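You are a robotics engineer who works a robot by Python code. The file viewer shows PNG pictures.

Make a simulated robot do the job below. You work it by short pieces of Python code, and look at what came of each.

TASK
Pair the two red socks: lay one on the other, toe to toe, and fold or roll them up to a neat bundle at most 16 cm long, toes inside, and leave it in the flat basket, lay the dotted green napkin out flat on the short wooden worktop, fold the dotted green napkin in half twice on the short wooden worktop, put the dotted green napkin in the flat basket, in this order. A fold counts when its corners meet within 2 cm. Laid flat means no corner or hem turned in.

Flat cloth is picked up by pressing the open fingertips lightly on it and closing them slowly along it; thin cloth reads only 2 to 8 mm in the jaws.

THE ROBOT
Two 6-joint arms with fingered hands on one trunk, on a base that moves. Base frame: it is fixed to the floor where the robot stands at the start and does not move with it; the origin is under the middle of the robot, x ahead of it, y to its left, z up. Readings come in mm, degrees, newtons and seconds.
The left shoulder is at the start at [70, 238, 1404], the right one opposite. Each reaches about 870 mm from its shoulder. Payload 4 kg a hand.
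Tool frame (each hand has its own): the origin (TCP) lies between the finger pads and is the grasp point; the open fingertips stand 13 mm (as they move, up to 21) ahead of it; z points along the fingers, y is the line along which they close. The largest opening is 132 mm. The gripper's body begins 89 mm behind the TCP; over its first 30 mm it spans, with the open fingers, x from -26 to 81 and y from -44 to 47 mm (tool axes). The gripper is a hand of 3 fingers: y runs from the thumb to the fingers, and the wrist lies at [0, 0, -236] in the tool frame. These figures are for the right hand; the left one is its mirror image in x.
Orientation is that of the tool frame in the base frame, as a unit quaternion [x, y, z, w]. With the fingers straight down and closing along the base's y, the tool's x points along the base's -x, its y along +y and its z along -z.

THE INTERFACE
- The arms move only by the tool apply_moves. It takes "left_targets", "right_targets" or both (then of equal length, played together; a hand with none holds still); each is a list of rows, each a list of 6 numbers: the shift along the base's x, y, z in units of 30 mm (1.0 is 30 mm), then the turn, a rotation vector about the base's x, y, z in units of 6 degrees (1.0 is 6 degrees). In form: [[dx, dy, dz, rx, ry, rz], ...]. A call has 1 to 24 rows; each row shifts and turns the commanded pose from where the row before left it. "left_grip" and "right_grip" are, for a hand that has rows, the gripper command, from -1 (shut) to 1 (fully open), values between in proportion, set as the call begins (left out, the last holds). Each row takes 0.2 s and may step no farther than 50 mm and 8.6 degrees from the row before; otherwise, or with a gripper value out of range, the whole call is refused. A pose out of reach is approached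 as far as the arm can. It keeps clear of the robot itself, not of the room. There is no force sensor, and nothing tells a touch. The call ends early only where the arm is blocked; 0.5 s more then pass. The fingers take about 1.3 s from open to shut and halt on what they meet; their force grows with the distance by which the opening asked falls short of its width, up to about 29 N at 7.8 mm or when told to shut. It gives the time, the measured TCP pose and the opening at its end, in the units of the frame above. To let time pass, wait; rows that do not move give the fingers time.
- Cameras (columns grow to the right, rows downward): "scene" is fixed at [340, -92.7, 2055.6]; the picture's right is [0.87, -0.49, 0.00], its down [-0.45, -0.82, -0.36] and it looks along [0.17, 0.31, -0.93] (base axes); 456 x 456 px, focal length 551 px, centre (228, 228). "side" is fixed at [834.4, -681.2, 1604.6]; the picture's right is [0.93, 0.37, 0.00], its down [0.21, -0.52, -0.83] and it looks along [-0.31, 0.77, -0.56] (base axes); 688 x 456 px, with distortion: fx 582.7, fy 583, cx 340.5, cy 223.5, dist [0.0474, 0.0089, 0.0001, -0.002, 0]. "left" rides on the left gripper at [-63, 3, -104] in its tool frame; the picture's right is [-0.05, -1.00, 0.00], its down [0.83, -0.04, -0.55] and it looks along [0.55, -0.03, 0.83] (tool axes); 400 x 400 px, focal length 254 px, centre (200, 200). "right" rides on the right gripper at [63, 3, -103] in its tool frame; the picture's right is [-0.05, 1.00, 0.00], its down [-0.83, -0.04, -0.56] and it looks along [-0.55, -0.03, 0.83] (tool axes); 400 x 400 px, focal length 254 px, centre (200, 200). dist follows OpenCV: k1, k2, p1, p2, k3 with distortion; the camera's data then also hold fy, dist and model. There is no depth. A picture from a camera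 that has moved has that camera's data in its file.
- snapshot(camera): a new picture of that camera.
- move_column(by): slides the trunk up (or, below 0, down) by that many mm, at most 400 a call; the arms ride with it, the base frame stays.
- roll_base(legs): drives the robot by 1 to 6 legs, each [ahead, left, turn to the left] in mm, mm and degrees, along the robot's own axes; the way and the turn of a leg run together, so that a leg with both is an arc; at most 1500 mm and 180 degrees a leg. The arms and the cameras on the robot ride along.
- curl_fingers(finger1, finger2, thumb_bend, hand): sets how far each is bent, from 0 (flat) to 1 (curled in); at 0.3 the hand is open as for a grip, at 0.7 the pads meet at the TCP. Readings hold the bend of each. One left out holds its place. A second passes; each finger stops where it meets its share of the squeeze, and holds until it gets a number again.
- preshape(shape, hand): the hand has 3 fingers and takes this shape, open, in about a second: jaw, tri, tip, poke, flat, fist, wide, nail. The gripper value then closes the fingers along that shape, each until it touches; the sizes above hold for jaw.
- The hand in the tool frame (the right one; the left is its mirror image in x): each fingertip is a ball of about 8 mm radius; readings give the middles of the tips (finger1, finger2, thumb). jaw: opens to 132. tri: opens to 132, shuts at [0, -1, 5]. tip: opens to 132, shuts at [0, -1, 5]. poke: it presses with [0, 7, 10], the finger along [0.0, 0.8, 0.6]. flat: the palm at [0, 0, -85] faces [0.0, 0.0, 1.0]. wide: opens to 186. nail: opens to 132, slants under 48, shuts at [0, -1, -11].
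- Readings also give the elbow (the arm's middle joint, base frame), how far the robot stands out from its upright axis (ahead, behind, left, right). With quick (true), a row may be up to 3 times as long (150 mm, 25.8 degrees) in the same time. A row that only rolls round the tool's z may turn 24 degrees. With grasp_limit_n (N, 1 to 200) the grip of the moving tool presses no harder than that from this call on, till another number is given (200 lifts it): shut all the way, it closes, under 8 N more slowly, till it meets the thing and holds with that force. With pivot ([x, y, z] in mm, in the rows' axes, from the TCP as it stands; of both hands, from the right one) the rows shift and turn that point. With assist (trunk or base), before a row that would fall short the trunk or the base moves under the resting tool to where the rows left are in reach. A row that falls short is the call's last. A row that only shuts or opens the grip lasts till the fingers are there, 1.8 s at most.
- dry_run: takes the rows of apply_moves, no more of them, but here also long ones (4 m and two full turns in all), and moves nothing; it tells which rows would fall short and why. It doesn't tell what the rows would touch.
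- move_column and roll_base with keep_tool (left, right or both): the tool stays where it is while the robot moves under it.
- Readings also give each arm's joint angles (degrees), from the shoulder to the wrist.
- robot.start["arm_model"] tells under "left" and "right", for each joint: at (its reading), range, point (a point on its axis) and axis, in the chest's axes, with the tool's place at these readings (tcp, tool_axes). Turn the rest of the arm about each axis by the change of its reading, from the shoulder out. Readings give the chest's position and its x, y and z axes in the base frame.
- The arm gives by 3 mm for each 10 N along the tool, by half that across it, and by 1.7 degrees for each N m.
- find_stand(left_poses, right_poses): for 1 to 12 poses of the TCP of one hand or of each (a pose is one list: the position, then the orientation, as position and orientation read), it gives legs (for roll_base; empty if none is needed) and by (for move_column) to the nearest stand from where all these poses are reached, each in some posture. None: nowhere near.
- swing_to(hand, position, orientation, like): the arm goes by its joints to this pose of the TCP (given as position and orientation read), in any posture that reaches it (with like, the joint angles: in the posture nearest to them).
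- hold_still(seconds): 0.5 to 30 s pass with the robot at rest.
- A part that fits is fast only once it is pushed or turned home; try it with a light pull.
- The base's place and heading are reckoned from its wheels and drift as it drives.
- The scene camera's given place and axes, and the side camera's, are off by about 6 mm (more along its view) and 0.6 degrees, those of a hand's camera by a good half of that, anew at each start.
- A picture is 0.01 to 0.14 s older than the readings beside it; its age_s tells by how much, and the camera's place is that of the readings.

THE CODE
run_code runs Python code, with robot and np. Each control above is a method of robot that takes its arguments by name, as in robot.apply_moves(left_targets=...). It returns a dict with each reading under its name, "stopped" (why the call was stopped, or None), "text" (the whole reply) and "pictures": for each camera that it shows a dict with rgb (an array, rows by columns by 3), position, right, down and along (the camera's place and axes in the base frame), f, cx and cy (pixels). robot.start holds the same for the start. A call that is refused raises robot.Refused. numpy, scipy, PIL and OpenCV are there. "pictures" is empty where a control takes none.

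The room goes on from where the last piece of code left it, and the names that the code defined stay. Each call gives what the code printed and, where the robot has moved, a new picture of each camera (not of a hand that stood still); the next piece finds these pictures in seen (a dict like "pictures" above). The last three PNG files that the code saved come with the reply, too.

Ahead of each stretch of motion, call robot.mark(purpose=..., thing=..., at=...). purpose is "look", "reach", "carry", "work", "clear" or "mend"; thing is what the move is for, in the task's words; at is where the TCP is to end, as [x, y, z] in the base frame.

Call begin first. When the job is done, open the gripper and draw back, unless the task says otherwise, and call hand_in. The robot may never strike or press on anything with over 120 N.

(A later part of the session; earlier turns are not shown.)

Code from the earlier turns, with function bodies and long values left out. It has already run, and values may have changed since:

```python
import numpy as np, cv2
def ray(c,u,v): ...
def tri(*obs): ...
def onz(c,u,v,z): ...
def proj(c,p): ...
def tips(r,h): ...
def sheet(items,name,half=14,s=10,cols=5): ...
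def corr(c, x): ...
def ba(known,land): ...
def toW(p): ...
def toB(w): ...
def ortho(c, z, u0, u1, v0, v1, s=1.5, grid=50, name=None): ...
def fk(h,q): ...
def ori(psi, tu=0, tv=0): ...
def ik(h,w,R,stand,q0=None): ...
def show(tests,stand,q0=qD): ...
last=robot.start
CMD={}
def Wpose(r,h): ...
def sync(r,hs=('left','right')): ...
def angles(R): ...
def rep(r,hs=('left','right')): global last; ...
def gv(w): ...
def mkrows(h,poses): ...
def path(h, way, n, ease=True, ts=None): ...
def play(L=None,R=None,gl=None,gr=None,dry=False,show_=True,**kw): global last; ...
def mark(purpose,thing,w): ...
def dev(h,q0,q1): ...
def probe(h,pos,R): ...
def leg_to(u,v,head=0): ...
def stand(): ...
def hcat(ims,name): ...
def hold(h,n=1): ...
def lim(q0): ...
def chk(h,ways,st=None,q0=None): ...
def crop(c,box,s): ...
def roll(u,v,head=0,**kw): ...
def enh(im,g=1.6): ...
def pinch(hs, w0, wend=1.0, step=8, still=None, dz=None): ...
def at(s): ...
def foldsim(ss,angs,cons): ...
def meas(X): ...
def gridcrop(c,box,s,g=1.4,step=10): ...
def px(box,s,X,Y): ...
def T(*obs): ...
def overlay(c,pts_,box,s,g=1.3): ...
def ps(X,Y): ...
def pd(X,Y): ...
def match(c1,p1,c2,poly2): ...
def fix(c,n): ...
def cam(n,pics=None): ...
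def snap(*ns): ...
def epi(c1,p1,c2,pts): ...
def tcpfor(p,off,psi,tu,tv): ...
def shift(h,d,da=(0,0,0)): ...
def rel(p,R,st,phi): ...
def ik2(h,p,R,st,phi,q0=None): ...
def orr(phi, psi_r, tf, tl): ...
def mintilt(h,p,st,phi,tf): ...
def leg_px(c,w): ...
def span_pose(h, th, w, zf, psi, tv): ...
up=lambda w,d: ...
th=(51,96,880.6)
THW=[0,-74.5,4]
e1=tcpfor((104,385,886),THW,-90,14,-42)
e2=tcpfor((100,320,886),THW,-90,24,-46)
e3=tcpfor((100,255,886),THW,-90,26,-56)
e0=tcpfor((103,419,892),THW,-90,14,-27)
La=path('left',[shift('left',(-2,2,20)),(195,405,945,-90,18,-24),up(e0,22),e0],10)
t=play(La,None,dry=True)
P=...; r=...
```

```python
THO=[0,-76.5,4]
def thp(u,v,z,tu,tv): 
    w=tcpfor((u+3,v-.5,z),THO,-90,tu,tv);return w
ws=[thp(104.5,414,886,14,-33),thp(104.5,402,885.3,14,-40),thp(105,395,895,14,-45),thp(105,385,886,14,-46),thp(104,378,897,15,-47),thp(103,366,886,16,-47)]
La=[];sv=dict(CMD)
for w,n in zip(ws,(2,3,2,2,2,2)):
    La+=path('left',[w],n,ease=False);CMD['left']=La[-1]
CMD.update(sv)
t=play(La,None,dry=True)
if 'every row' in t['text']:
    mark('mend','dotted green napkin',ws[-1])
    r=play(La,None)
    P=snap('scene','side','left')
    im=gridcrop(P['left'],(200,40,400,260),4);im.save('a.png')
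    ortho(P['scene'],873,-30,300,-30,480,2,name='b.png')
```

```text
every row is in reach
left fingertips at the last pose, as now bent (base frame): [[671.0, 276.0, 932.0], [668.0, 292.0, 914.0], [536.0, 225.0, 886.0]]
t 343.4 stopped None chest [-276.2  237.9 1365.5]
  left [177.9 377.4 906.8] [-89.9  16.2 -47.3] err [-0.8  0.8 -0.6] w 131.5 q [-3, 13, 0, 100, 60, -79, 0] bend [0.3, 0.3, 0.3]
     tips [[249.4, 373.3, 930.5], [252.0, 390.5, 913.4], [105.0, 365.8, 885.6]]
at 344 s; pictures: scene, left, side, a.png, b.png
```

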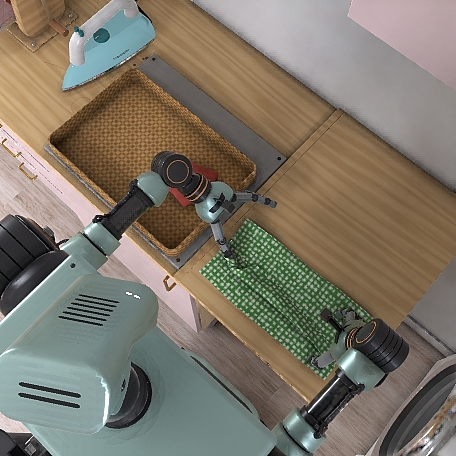

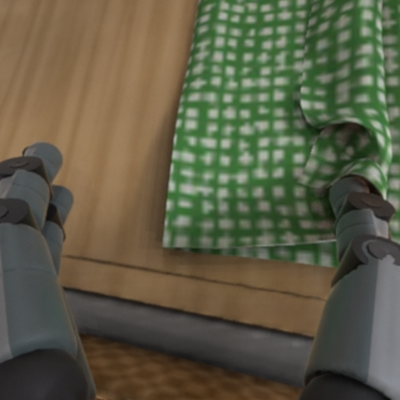

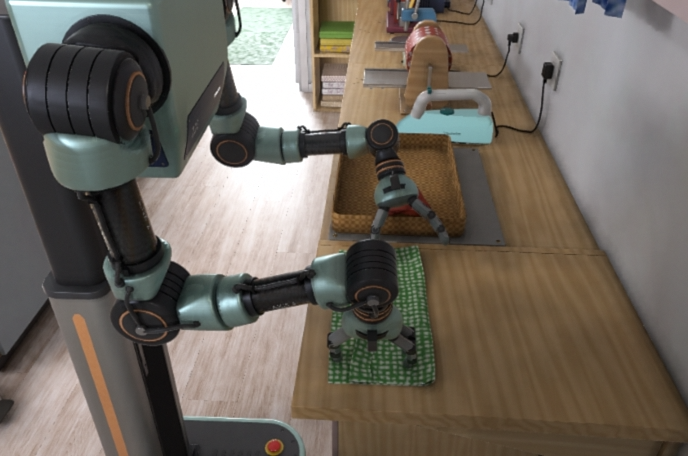

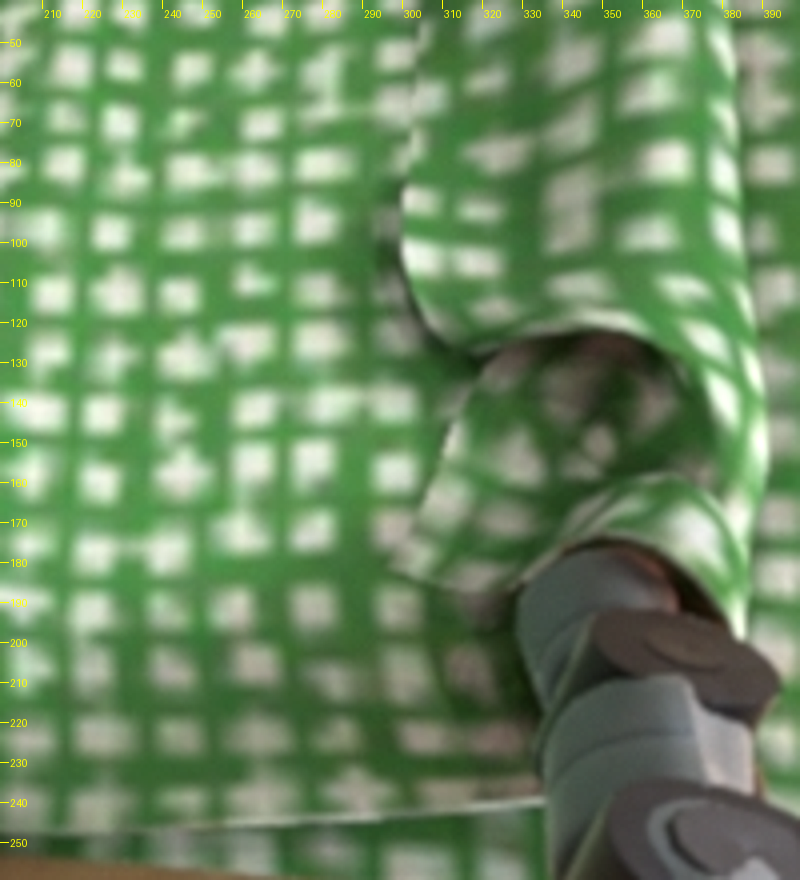

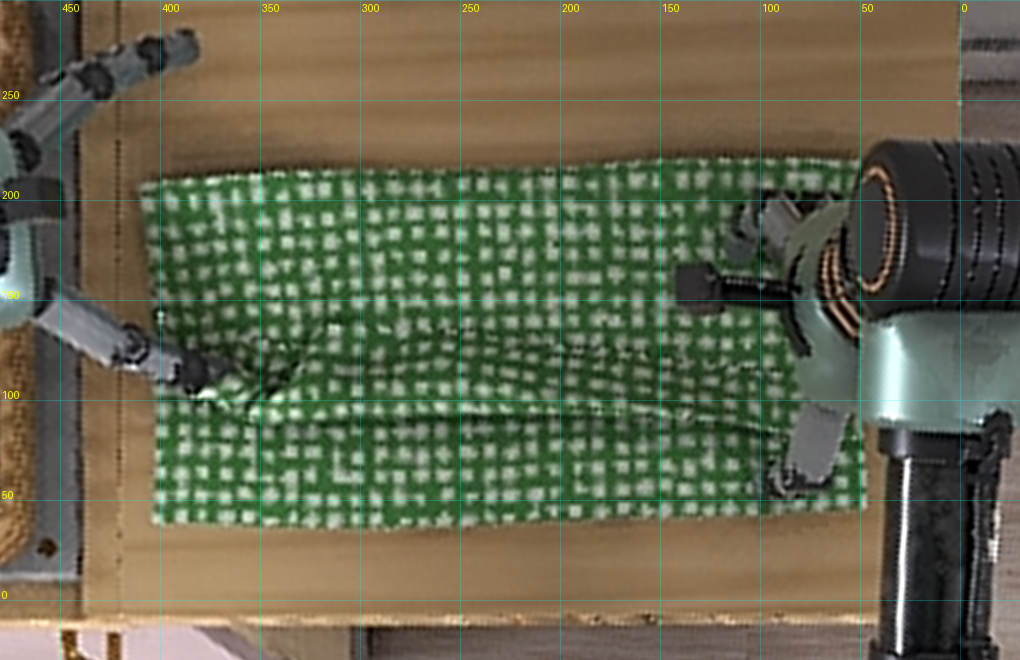

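```python
st=np.array([-420,232,1366.])
chk('left',[(180,385,886,-90,4,-2),(120,385,975,-90,15,-14),(40,385,1050,-90,26,-18),(60,385,1000,-90,22,-17),(150,385,930,-90,14,-10),(215,385,895,-90,10,-4)],st)
chk('right',[(190,73,886,-90,4,2),(120,73,975,-90,15,13),(40,73,1050,-90,26,17),(60,73,1000,-90,22,16),(150,73,930,-90,14,9),(215,73,895,-90,10,4)],st)
La=path('left',[thp(105,392,888,15,-42),thp(108,408,897,14,-33),(200,405,945,-90,14,-22),(300,388,945,-90,8,-10)],13)
Ra=path('right',[shift('right',(0,0,18)),(170,88,945,-90,10,15),(310,75,945,-90,8,8)],13)
t=play(La,Ra,dry=True)
```

```text
left (180, 385, 886, -90, 4, -2) [ 34.  -9.   0.  62.  -6. -92.   4.] err 0.0 roll margin 4.9 elbow [-152.  420. 1120.]
  left (120, 385, 975, -90, 15, -14) [  17.   -6.    0.  102.    8. -103.    4.] err 0.0 roll margin 3.4 elbow [-231.  438. 1070.]
  left (40, 385, 1050, -90, 26, -18) [   3.   -6.    0.  132.   13. -108.    6.] err 0.0 roll margin 3.0 elbow [-306.  436. 1050.]
  left (60, 385, 1000, -90, 22, -17) [   4.   -5.    0.  122.   12. -103.    4.] err 0.0 roll margin 3.6 elbow [-301.  439. 1050.]
  left (150, 385, 930, -90, 14, -10) [ 20.  -7.   0.  89.   3. -95.   2.] err 0.0 roll margin 2.0 elbow [-214.  430. 1079.]
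  left (215, 385, 895, -90, 10, -4) [ 36.  -8.   0.  59.  -3. -85.   4.] err 0.0 roll margin 6.6 elbow [-142.  426. 1127.]
  right (190, 73, 886, -90, 4, 2) [ 36.  -8.   0.  58.  -5. -90.   4.] err 0.0 roll margin 6.3 elbow [-142.   38. 1127.]
  right (120, 73, 975, -90, 15, 13) [  17.   -5.    0.  102.    8. -104.    4.] err 0.0 roll margin 3.7 elbow [-231.   24. 1070.]
  right (40, 73, 1050, -90, 26, 17) [   3.   -5.    0.  132.   12. -109.    6.] err 0.0 roll margin 3.6 elbow [-305.   24. 1050.]
  right (60, 73, 1000, -90, 22, 16) [   4.   -5.    0.  122.   11. -103.    4.] err 0.0 roll margin 4.1 elbow [-300.   22. 1050.]
  right (150, 73, 930, -90, 14, 9) [ 20.  -7.   0.  89.   2. -95.   2.] err 0.0 roll margin 2.2 elbow [-214.   32. 1079.]
  right (215, 73, 895, -90, 10, 4) [ 36.  -7.   0.  59.  -2. -85.   4.] err 0.0 roll margin 7.2 elbow [-142.   34. 1127.]
every row is in reach
left fingertips at the last pose, as now bent (base frame): [[788.0, 317.0, 953.0], [781.0, 339.0, 949.0], [643.0, 281.0, 931.0]]
right fingertips at the last pose, as now bent (base frame): [[868.0, 38.0, 950.0], [878.0, 16.0, 946.0], [764.0, -7.0, 933.0]]
at 344 s; pictures: scene, side
```

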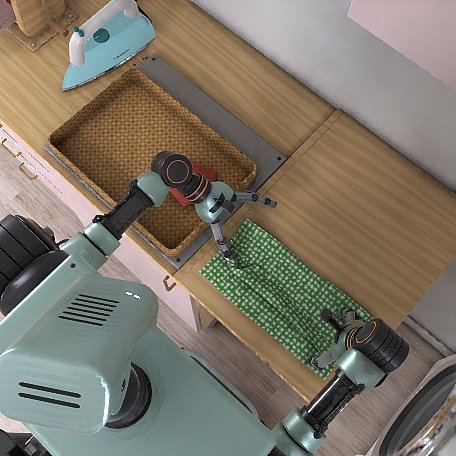

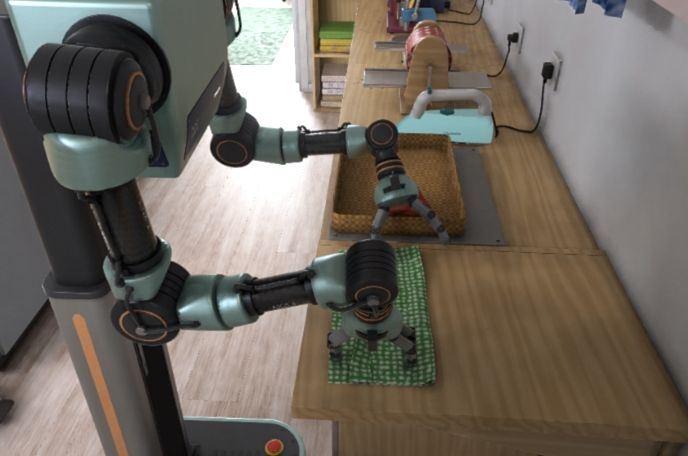

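```python
mark('clear','dotted green napkin',(320,75,940))
La=path('left',[thp(105,392,888,15,-42),thp(108,408,897,14,-33),(186,412,930,-90,14,-26)],6)
Ra=path('right',[shift('right',(0,0,18)),(130,94,925,-89,7,17)],6)
r=play(La,Ra)
La=path('left',[(230,398,945,-90,12,-18),(318,389,940,-90,6,-7)],8)
Ra=path('right',[(220,84,945,-90,10,14),(328,77,940,-90,6,7)],8)
t=play(La,Ra,dry=True)
if 'every row' in t['text']:
    mark('reach','dotted green napkin',(188,73,940))
    r=play(La,Ra,gl=40,gr=40)
    r=roll(-420,236,0)
    P=snap('scene','side','left','right')
    hcat([gridcrop(P['left'],(60,40,400,280),2.4),gridcrop(P['right'],(0,40,340,280),2.4)],'a.png')
    ortho(P['scene'],873,-30,300,-30,480,2,name='b.png')
    hcat([enh(crop(P['side'],(300,200,470,410),5),1.3)],'c.png')
```

```text
t 345.4 stopped None chest [-275.9  237.8 1365.5]
  left [184.4 410.6 930.4] [-89.8  14.2 -26.1] err [-1.6 -1.4  0.4] w 131.5 q [1, 8, 0, 111, 34, -95, 8] bend [0.3, 0.3, 0.3]
     tips [[257.0, 401.6, 948.4], [258.3, 423.8, 938.6], [110.9, 403.9, 909.1]]
  right [129.4  93.9 925.8] [-88.7   7.   17. ] err [-0.6 -0.1  0.8] w 96.9 q [-4, -6, 0, 120, 12, -108, 3] bend [0.41, 0.41, 0.4]
     tips [[185.1, 107.3, 932.0], [187.4, 84.3, 924.0], [72.7, 94.3, 914.8]]
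every row is in reach
left fingertips at the last pose, as now bent (base frame): [[805.0, 323.0, 945.0], [798.0, 346.0, 942.0], [660.0, 288.0, 928.0]]
right fingertips at the last pose, as now bent (base frame): [[885.0, 46.0, 942.0], [893.0, 23.0, 940.0], [780.0, 0.0, 930.0]]
t 347.5 stopped None chest [-273.7  237.2 1365.5]
  left [315.7 388.6 939.5] [-89.9   6.2  -7.1] err [-2.3 -0.4 -0.5] w 37.4 q [31, -9, 0, 76, -1, -100, 3] bend [0.61, 0.61, 0.58]
     tips [[339.9, 376.0, 939.8], [339.9, 401.1, 937.0], [289.5, 388.6, 933.8]]
  right [325.   76.6 943.8] [-89.9   5.9   6.6] err [-3.  -0.4  3.8] w 39.8 q [32, -5, 0, 76, 2, -102, 4] bend [0.58, 0.58, 0.58]
     tips [[352.4, 89.8, 943.3], [353.7, 64.9, 940.6], [296.2, 77.3, 936.9]]
t 349.5 stopped None chest [-405.5  232.2 1364.8]
  left [188.8 372.5 938.4] [-91.    6.1  -7.3] err [0. 0. 0.] w 40.2 q [31, -9, 0, 76, -1, -100, 3] bend [0.58, 0.58, 0.58]
     tips [[216.0, 360.1, 937.8], [217.4, 384.0, 934.9], [160.2, 372.1, 931.2]]
  right [191.3  59.9 942.2] [-91.    6.    6.6] err [0. 0. 0.] w 40.3 q [32, -5, 0, 76, 2, -101, 4] bend [0.58, 0.58, 0.58]
     tips [[219.5, 71.3, 941.7], [219.8, 47.7, 938.9], [162.5, 61.1, 935.4]]
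stand (array([-407.7,  234.2, 1364.8]), np.float64(-0.20000000000000284))
at 349 s; pictures: scene, right, left, side, a.png, b.png, c.png
```

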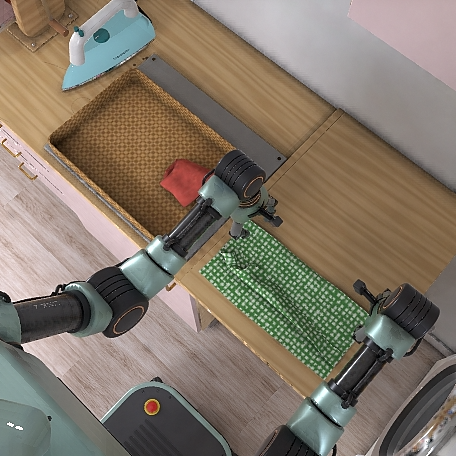

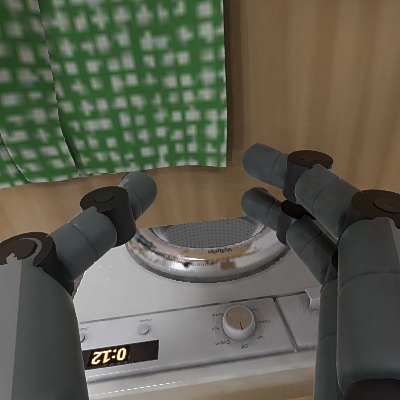

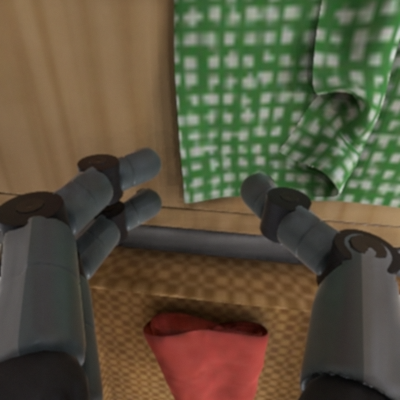

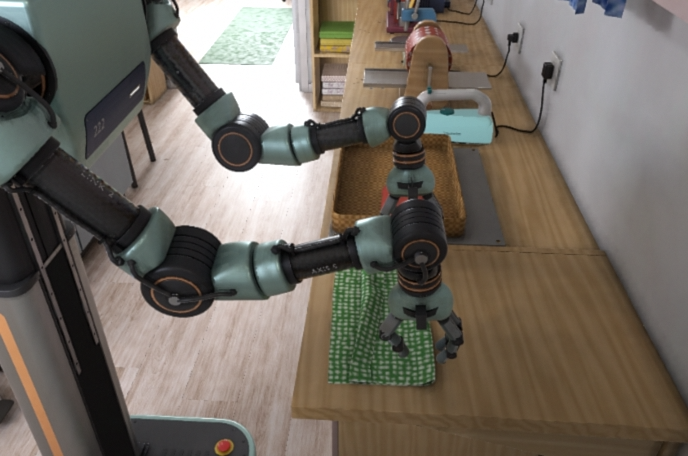

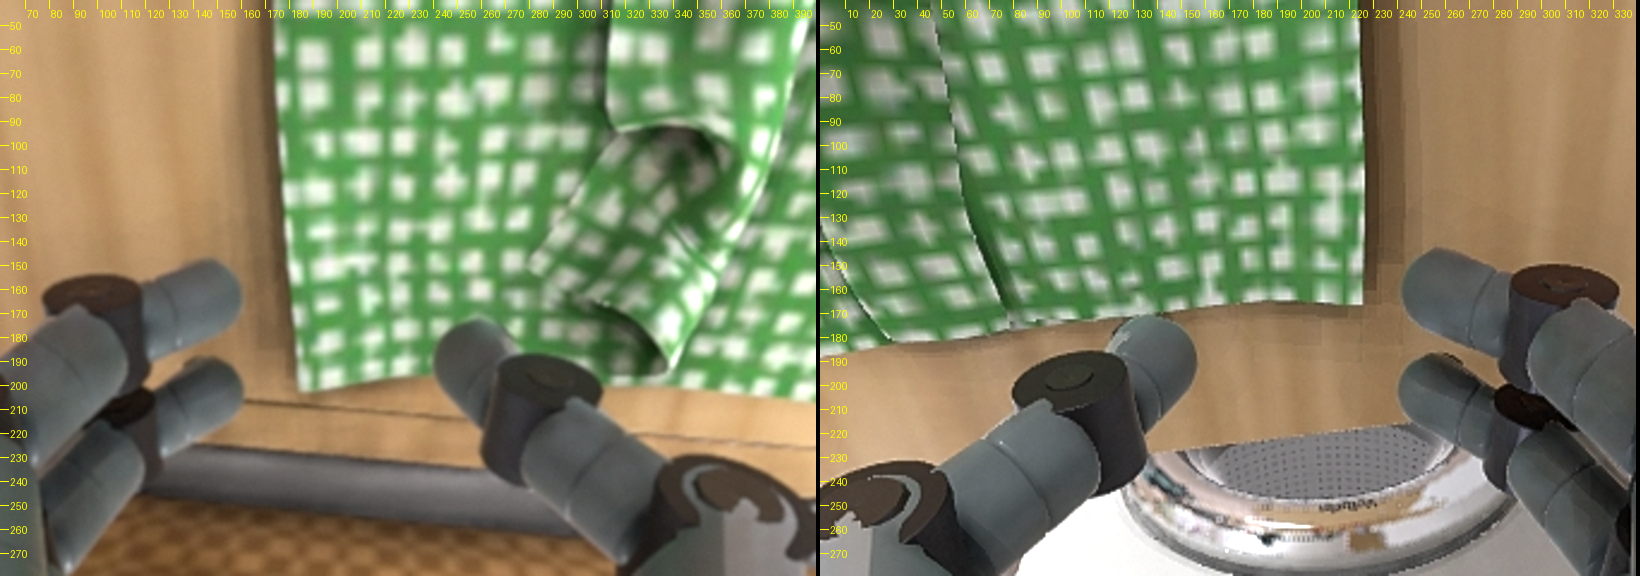

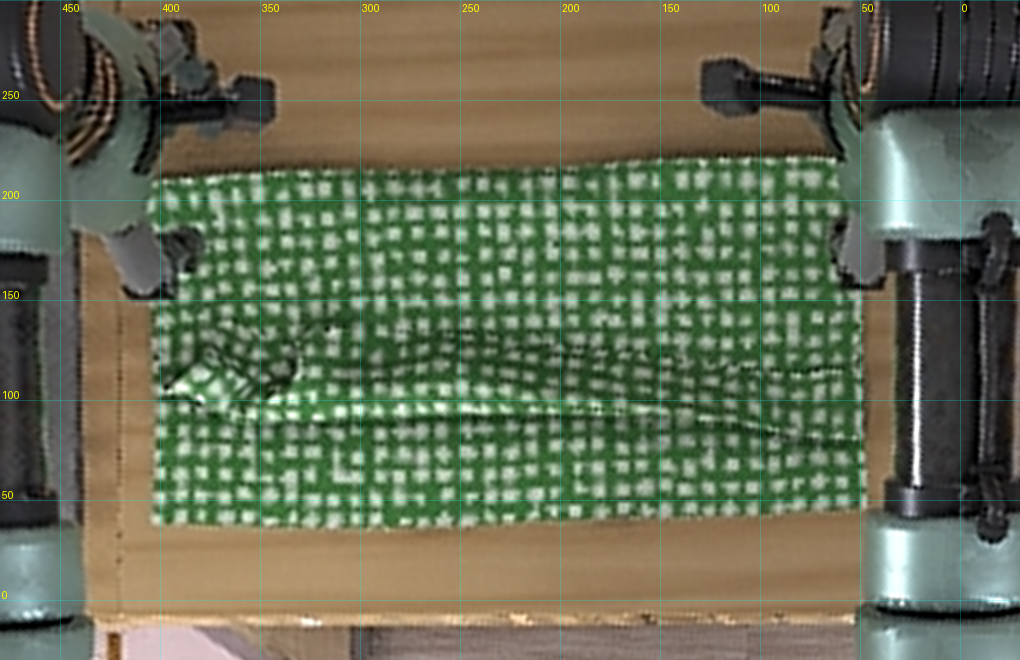

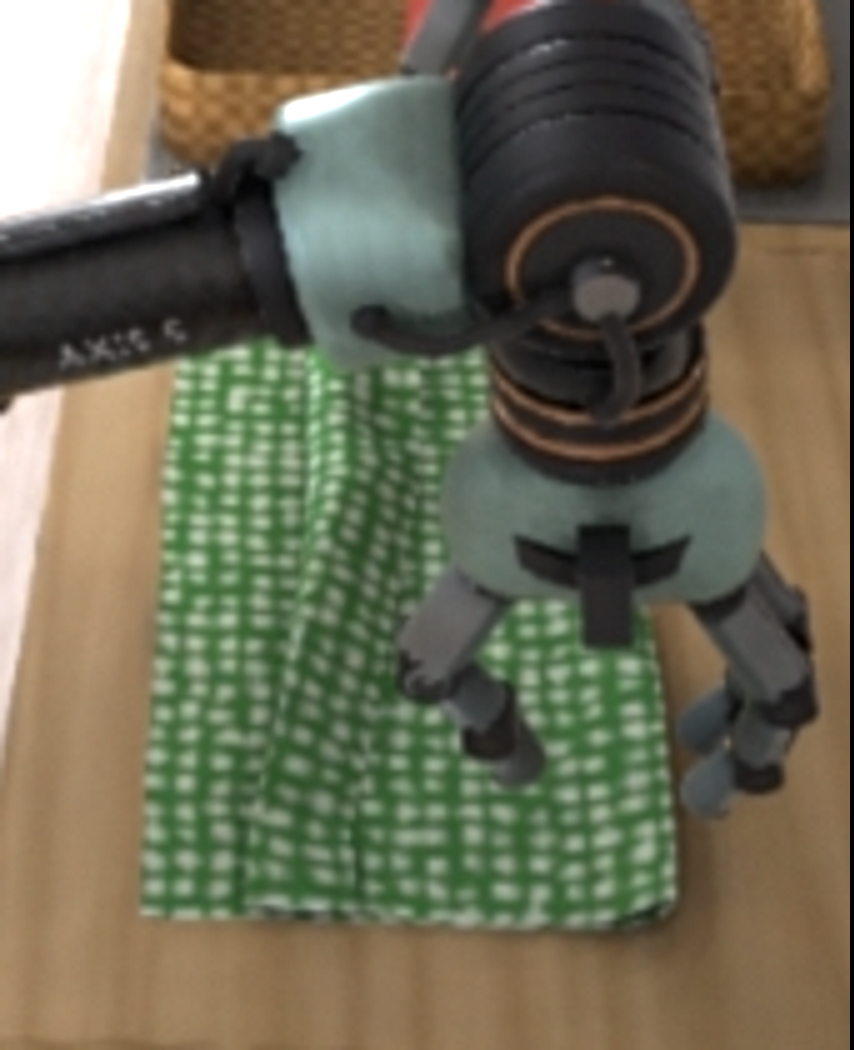

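```python
S,C,Lc,Rc=P['side'],P['scene'],P['left'],P['right']
print('R apex',T((Rc,226,166),(S,435.3,380.5)),[toW(onz(Rc,226,166,z)) for z in(880,886,892)])
print('L apex',[toW(onz(Lc,184,203,z)) for z in(880,886,892)],[toW(onz(Lc,180,160,z)) for z in(880,886,892)])
print('seam',toW(onz(Lc,170,207,873)),toW(onz(Lc,390,227,873)),'hem',toW(onz(Lc,395,206,874)))
print('R side hem',toW(onz(Rc,78,176,877)),toW(onz(Rc,150,168,877)))
hcat([gridcrop(S,(405,360,445,395),16,1.6,5)],'a.png')
print('tips in side',proj(S,tips(last,'right')).round(1),'tips in scene',proj(C,tips(last,'left')).round(1))
hcat([gridcrop(S,(390,330,465,380),12,1.6,5)],'b.png')
```

```text
R apex (array([214.7,  47.8, 891. ]), [0.6, 0.6]) [array([216.1,  43.6, 880. ]), array([215. ,  45.9, 886. ]), array([213.9,  48.2, 892. ])]
L apex [array([205.6, 411.5, 880. ]), array([204.8, 408.3, 886. ]), array([203.9, 405.2, 892. ])] [array([209. , 377.7, 880. ]), array([208. , 375.7, 886. ]), array([207. , 373.8, 892. ])]
seam [218.  419.8 873. ] [ 48.1 421.2 873. ] hem [ 51.7 402.9 874. ]
R side hem [109.   47.6 877. ] [160.5  47.5 877. ]
tips in side [[439.8 346.5]
 [441.  359.2]
 [402.8 352.4]] tips in scene [[267.1 218.7]
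 [259.4 211.9]
 [246.1 233.7]]
at 349 s; pictures: a.png, b.png
```

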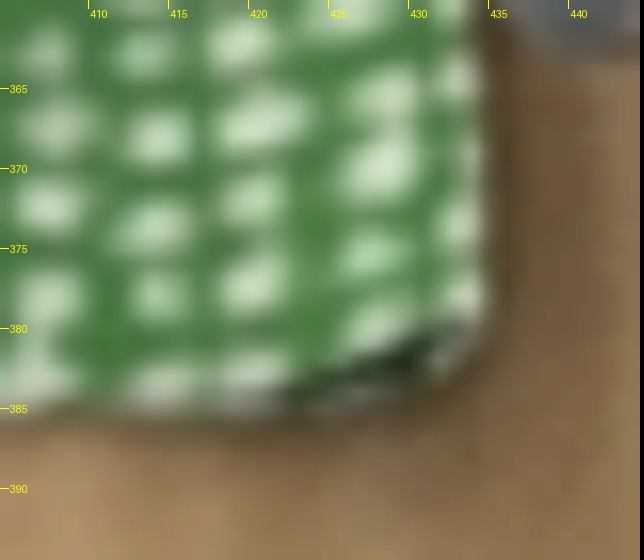

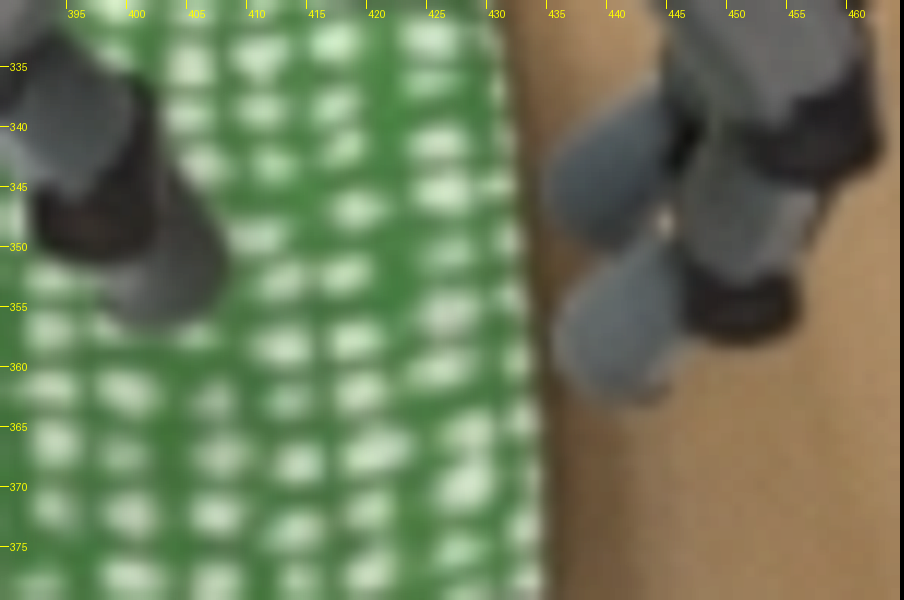

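```python
OT=[0,-8.8,3.9]
wl=tcpfor((168.5,383.5,881.0),OT,-92,2.5,-2);wr=tcpfor((177,70,881.0),OT,-90,2.5,2);print(wl,wr)
mark('reach','dotted green napkin',wr)
for h in('left','right'): r=robot.curl_fingers(finger1=0.46,finger2=0.46,thumb_bend=0.70,hand=h)
rep(r)
La=path('left',[up(wl,22),up(wl,7)],5);Ra=path('right',[up(wr,22),up(wr,7)],5)
t=play(La,Ra,dry=True)
r=play(La,Ra)
P=snap('left','right')
hcat([gridcrop(P['left'],(80,100,300,260),3.5),gridcrop(P['right'],(100,100,320,260),3.5)],'a.png')
```

```text
(177.1, 383.3, 885.3, -92, 2.5, -2) (185.6, 69.9, 885.3, -90, 2.5, 2)
t 351.4 stopped None chest [-405.2  232.1 1364.7]
  left [188.8 372.6 938.5] [-91.    6.1  -7.3] err [0.  0.1 0.1] w 42.3 q [31, -9, 0, 76, -1, -100, 3] bend [0.46, 0.46, 0.7]
     tips [[235.3, 359.9, 940.2], [238.1, 383.2, 937.0], [180.2, 372.8, 933.7]]
  right [191.4  59.7 942.5] [-91.    6.1   6.5] err [ 0.2 -0.2  0.3] w 42.6 q [32, -5, 0, 76, 2, -101, 4] bend [0.46, 0.46, 0.69]
     tips [[238.9, 71.2, 943.9], [239.6, 48.0, 939.8], [182.8, 60.9, 937.6]]
every row is in reach
left fingertips at the last pose, as now bent (base frame): [[648.0, 265.0, 890.0], [642.0, 289.0, 889.0], [590.0, 262.0, 888.0]]
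right fingertips at the last pose, as now bent (base frame): [[744.0, -6.0, 891.0], [752.0, -28.0, 889.0], [694.0, -34.0, 889.0]]
t 353.2 stopped None chest [-405.3  232.1 1364.7]
  left [174.8 385.2 890.8] [-91.9   2.6  -1.9] err [-2.3  1.9 -1.5] w 42.3 q [30, -10, 0, 69, -7, -96, 2] bend [0.46, 0.46, 0.7]
     tips [[221.2, 371.9, 888.5], [224.1, 395.4, 887.3], [166.0, 385.9, 886.6]]
  right [184.7  70.6 891.2] [-90.3   2.6   2.2] err [-0.9  0.7 -1.1] w 42.3 q [32, -8, 0, 66, -5, -95, 4] bend [0.46, 0.46, 0.69]
     tips [[232.0, 82.6, 888.9], [232.8, 59.2, 886.6], [175.8, 71.3, 886.7]]
at 353 s; pictures: scene, right, left, side, a.png
```

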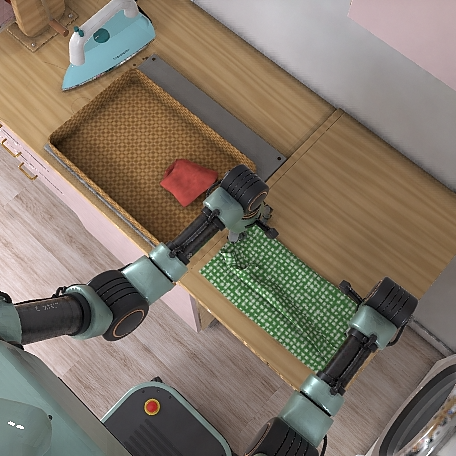

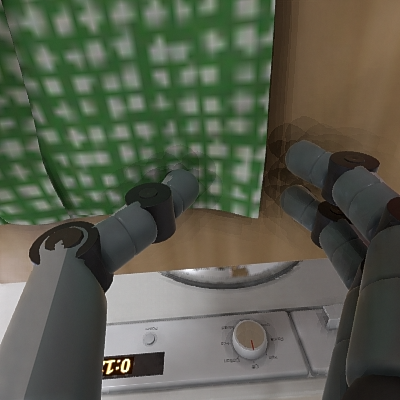

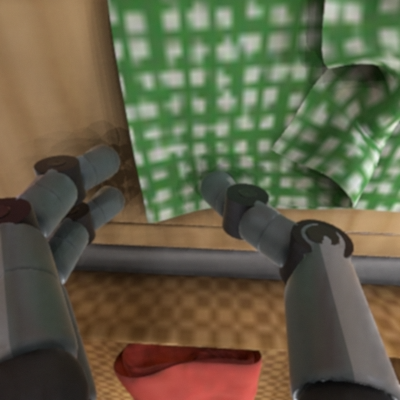

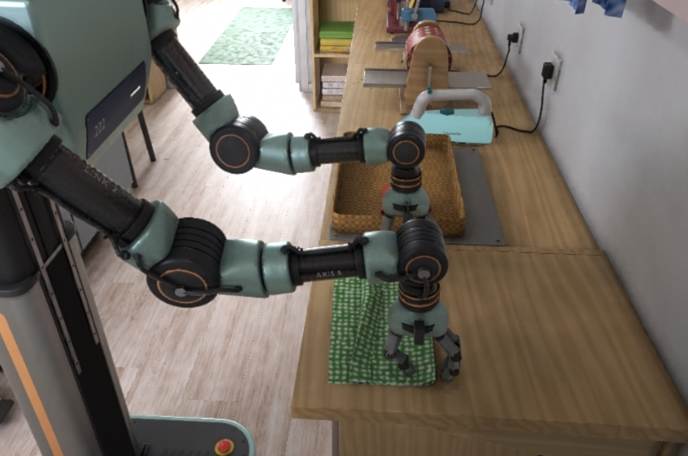

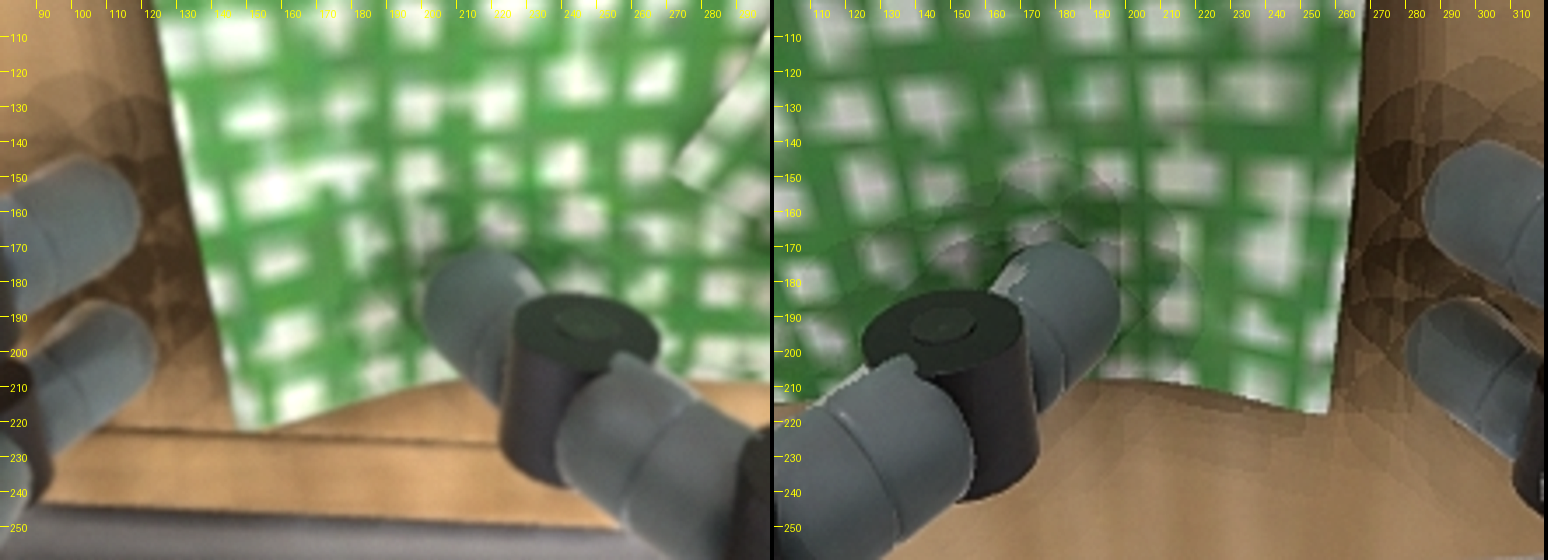

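```python
r=play(path('left',[shift('left',(0,0,-5.6))],2),path('right',[shift('right',(0,0,-5.6))],2))
for h in('left','right'): r=robot.curl_fingers(finger1=0.69,finger2=0.69,hand=h)
rep(r)
P=snap('left','right','side')
hcat([gridcrop(P['left'],(80,100,300,260),3.5),gridcrop(P['right'],(100,100,320,260),3.5)],'a.png')
hcat([gridcrop(P['side'],(370,340,460,400),12,1.6,5)],'b.png')
```

```text
t 353.9 stopped None chest [-406.   233.1 1364.9]
  left [175.4 383.5 887.7] [-91.9   2.6  -1.9] err [-1.7  0.2  1. ] w 42.0 q [30, -10, 0, 68, -7, -96, 2] bend [0.46, 0.46, 0.7]
     tips [[221.7, 370.3, 885.4], [224.7, 393.7, 884.2], [166.5, 384.3, 883.5]]
  right [187.3  72.  888.1] [-90.2   2.7   2.1] err [1.7 2.1 1.4] w 42.3 q [33, -8, 0, 65, -5, -94, 4] bend [0.46, 0.46, 0.69]
     tips [[234.7, 84.1, 885.9], [235.5, 60.7, 883.5], [178.5, 72.7, 883.6]]
t 356.4 stopped None chest [-405.9  233.1 1364.8]
  left [175.7 384.  888.7] [-91.9   2.6  -1.8] err [-1.4  0.7  2. ] w 8.2 q [30, -10, 0, 68, -7, -96, 2] bend [0.68, 0.67, 0.7]
     tips [[187.3, 371.7, 883.2], [187.8, 394.9, 883.4], [166.9, 384.8, 884.5]]
  right [187.6  72.2 887.8] [-90.3   2.6   2.2] err [2.  2.3 1.1] w 8.6 q [33, -8, 0, 65, -5, -94, 4] bend [0.68, 0.68, 0.7]
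     tips [[198.6, 85.3, 882.2], [199.8, 60.6, 881.4], [178.7, 73.0, 883.3]]
at 356 s; pictures: scene, right, left, side, a.png, b.png
```

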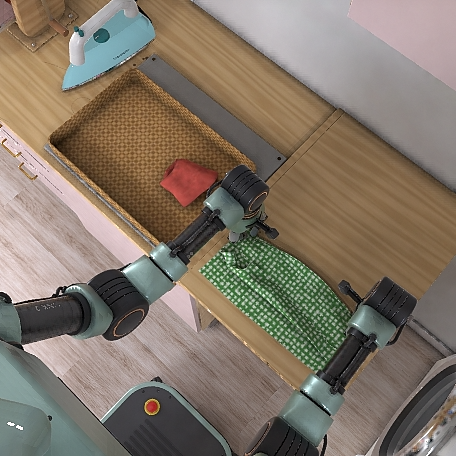

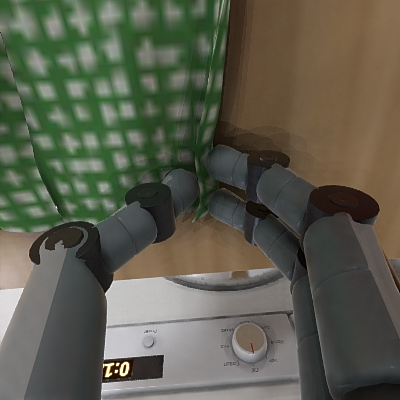

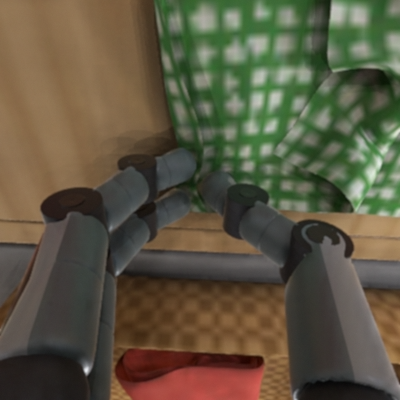

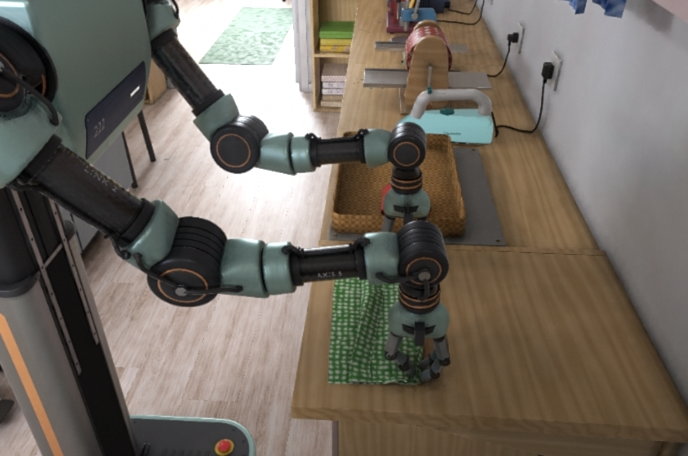

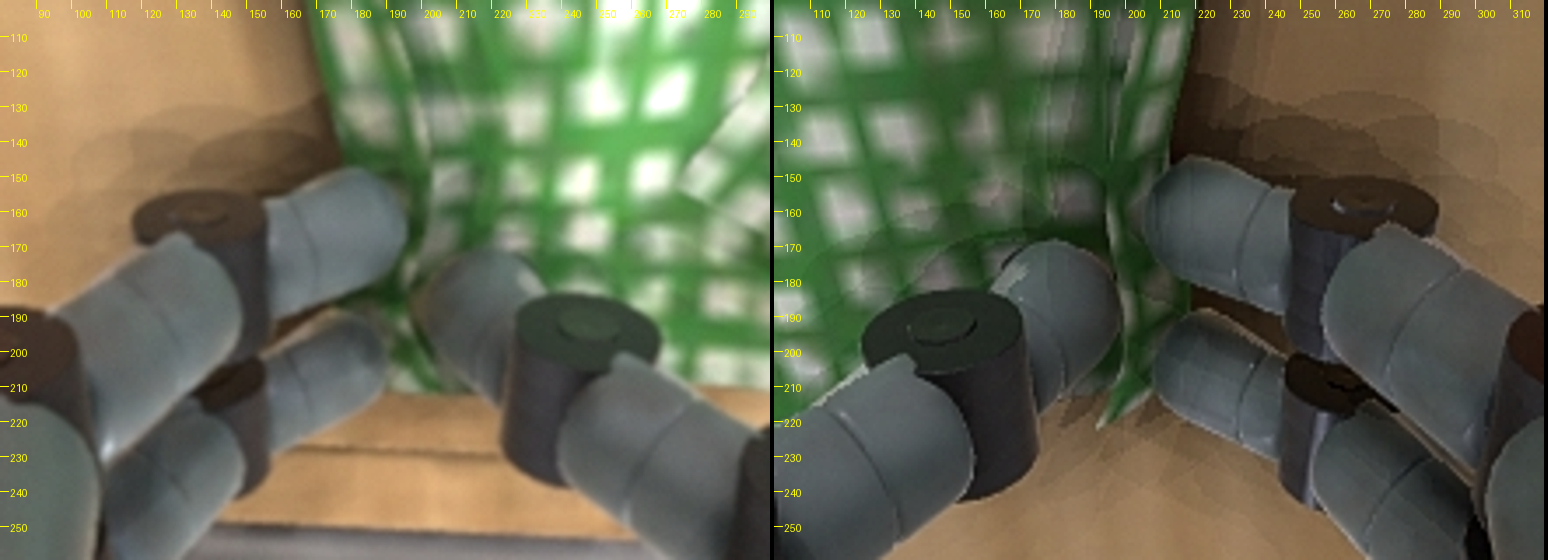

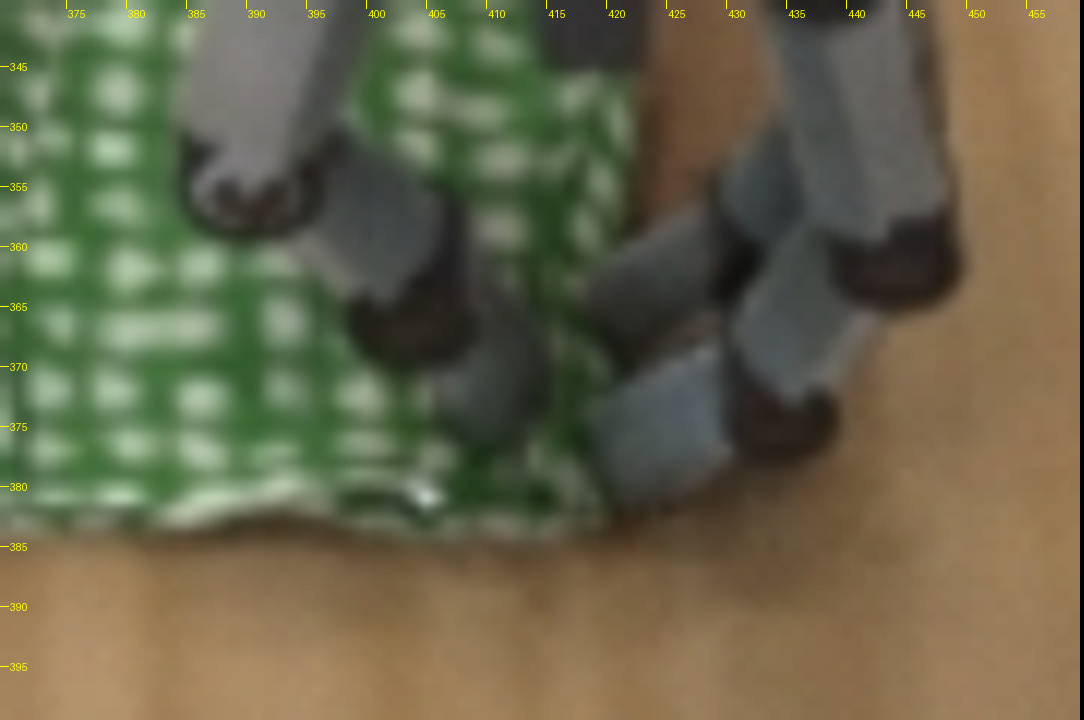

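```python
hcat([gridcrop(P['left'],(150,60,260,230),6,1.7),gridcrop(P['right'],(150,60,260,230),6,2.0)],'a.png')
Pq=snap('scene');hcat([gridcrop(Pq['scene'],(215,215,305,295),11,1.3)],'b.png')
```

```text
at 356 s; pictures: a.png, b.png
```

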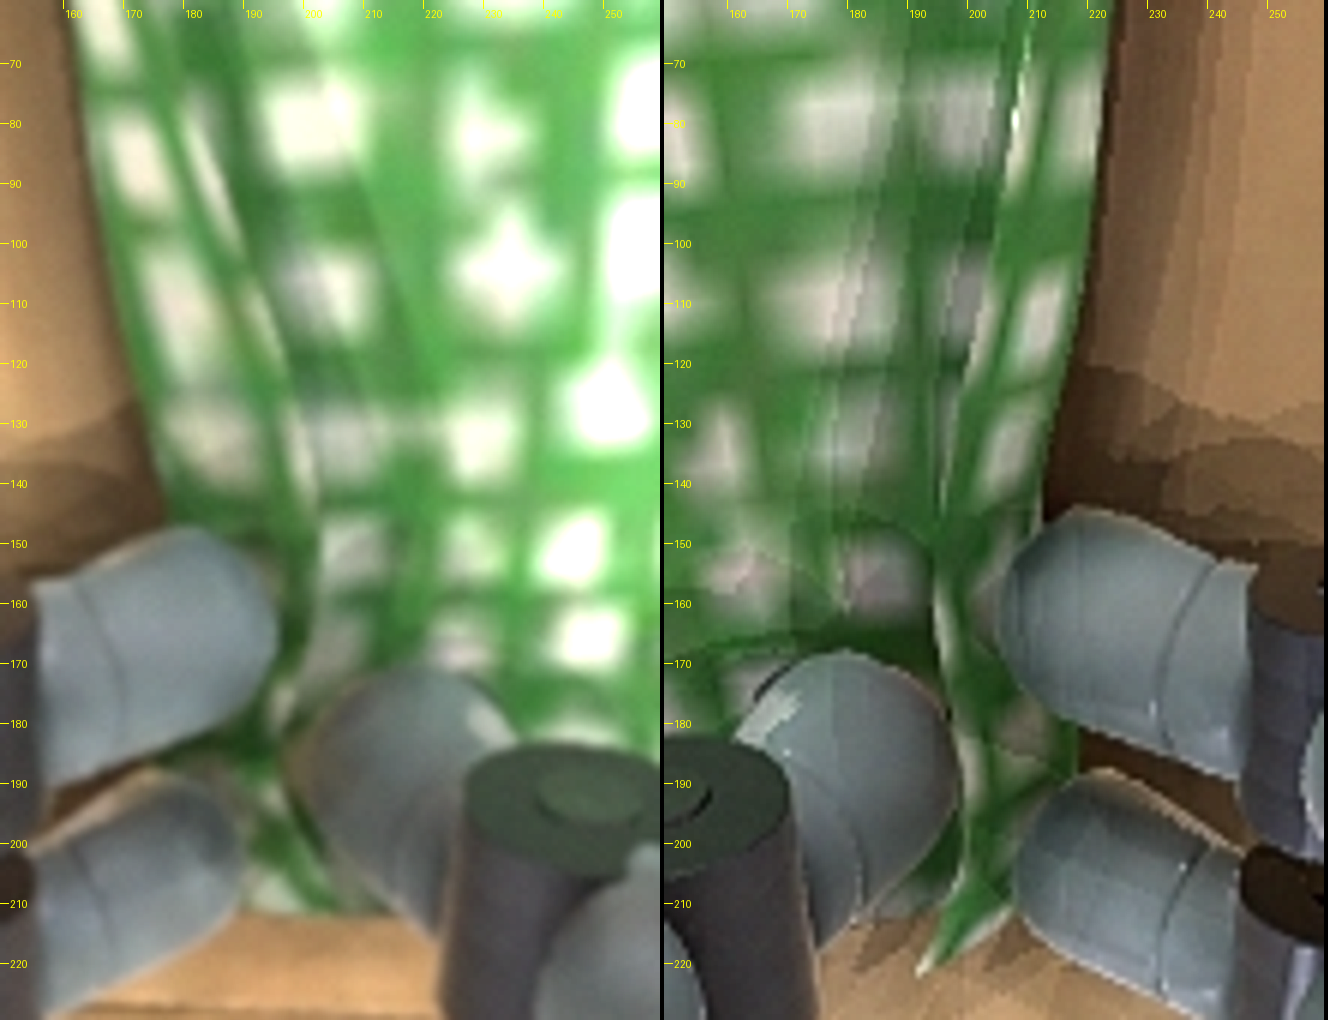

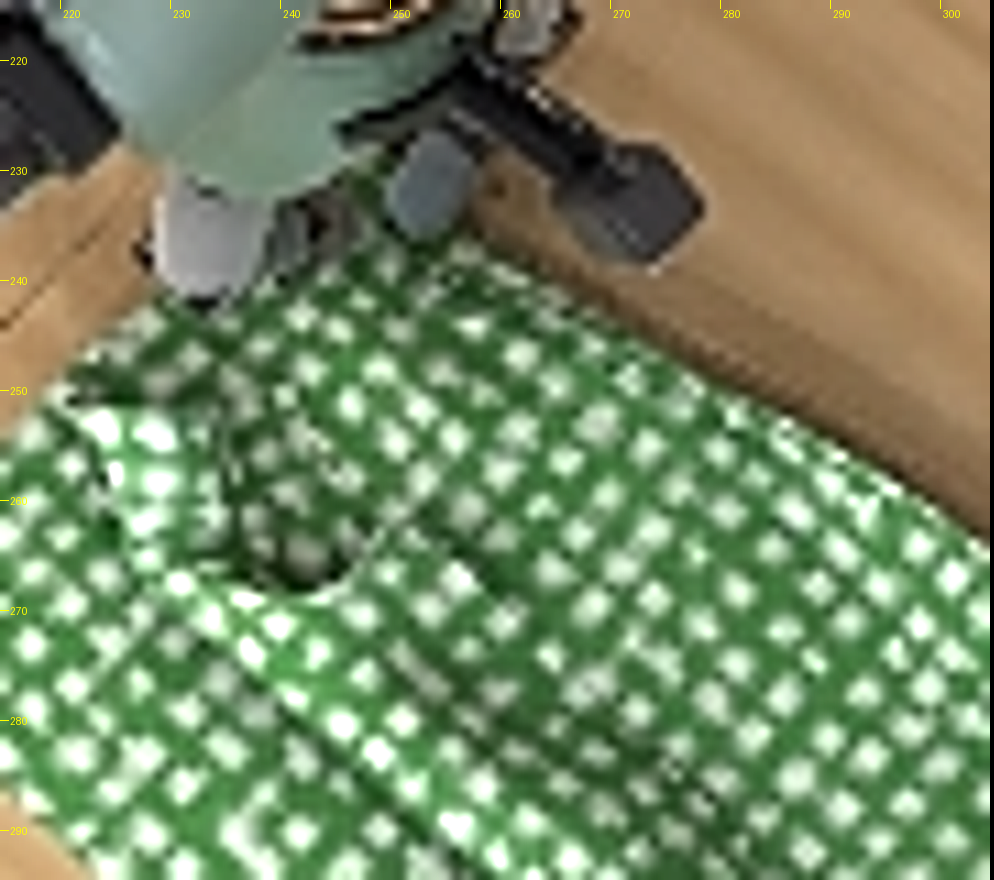

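```python
r=play(path('left',[shift('left',(0,0,-1.3),(0,-5,0))],2),path('right',[shift('right',(0,0,-0.6),(0,-3,0))],2))
r=play(hold('left',3),hold('right',3),gl=0,gr=0,grasp_limit_n=14)
P1=snap('left','right')
hcat([gridcrop(P1['left'],(120,100,280,250),5,1.6),gridcrop(P1['right'],(120,100,280,250),5,1.8)],'a.png')
```

```text
t 357.3 stopped None chest [-405.5  232.8 1364.8]
  left [178.3 383.4 888.8] [-91.8  -2.2  -1.8] err [1.2 0.1 3.4] w 7.4 q [35, -9, 0, 60, -5, -98, 3] bend [0.69, 0.68, 0.7]
     tips [[187.8, 370.6, 884.3], [190.0, 394.2, 883.0], [168.2, 383.6, 884.9]]
  right [185.2  70.5 886.8] [-89.9  -0.3   2. ] err [-0.4  0.6  0.7] w 7.6 q [35, -8, 0, 61, -4, -96, 4] bend [0.68, 0.69, 0.7]
     tips [[194.3, 83.5, 882.7], [195.1, 59.1, 881.9], [176.1, 71.1, 882.8]]
t 358.5 stopped None chest [-406.4  232.8 1364.8]
  left [178.  383.1 889.1] [-91.9  -2.2  -2. ] err [ 0.9 -0.2  3.7] w 0.0 q [35, -9, 0, 60, -5, -98, 3] bend [0.71, 0.7, 0.7]
     tips [[183.3, 370.8, 883.9], [187.2, 394.3, 883.6], [172.8, 383.2, 885.3]]
  right [185.3  72.7 888.7] [-89.9  -0.3   2.1] err [-0.3  2.8  2.6] w 0.0 q [35, -8, 0, 61, -5, -96, 4] bend [0.7, 0.71, 0.7]
     tips [[191.2, 84.9, 883.7], [191.0, 61.5, 883.0], [178.9, 72.8, 883.3]]
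at 359 s; pictures: scene, right, left, side, a.png
```

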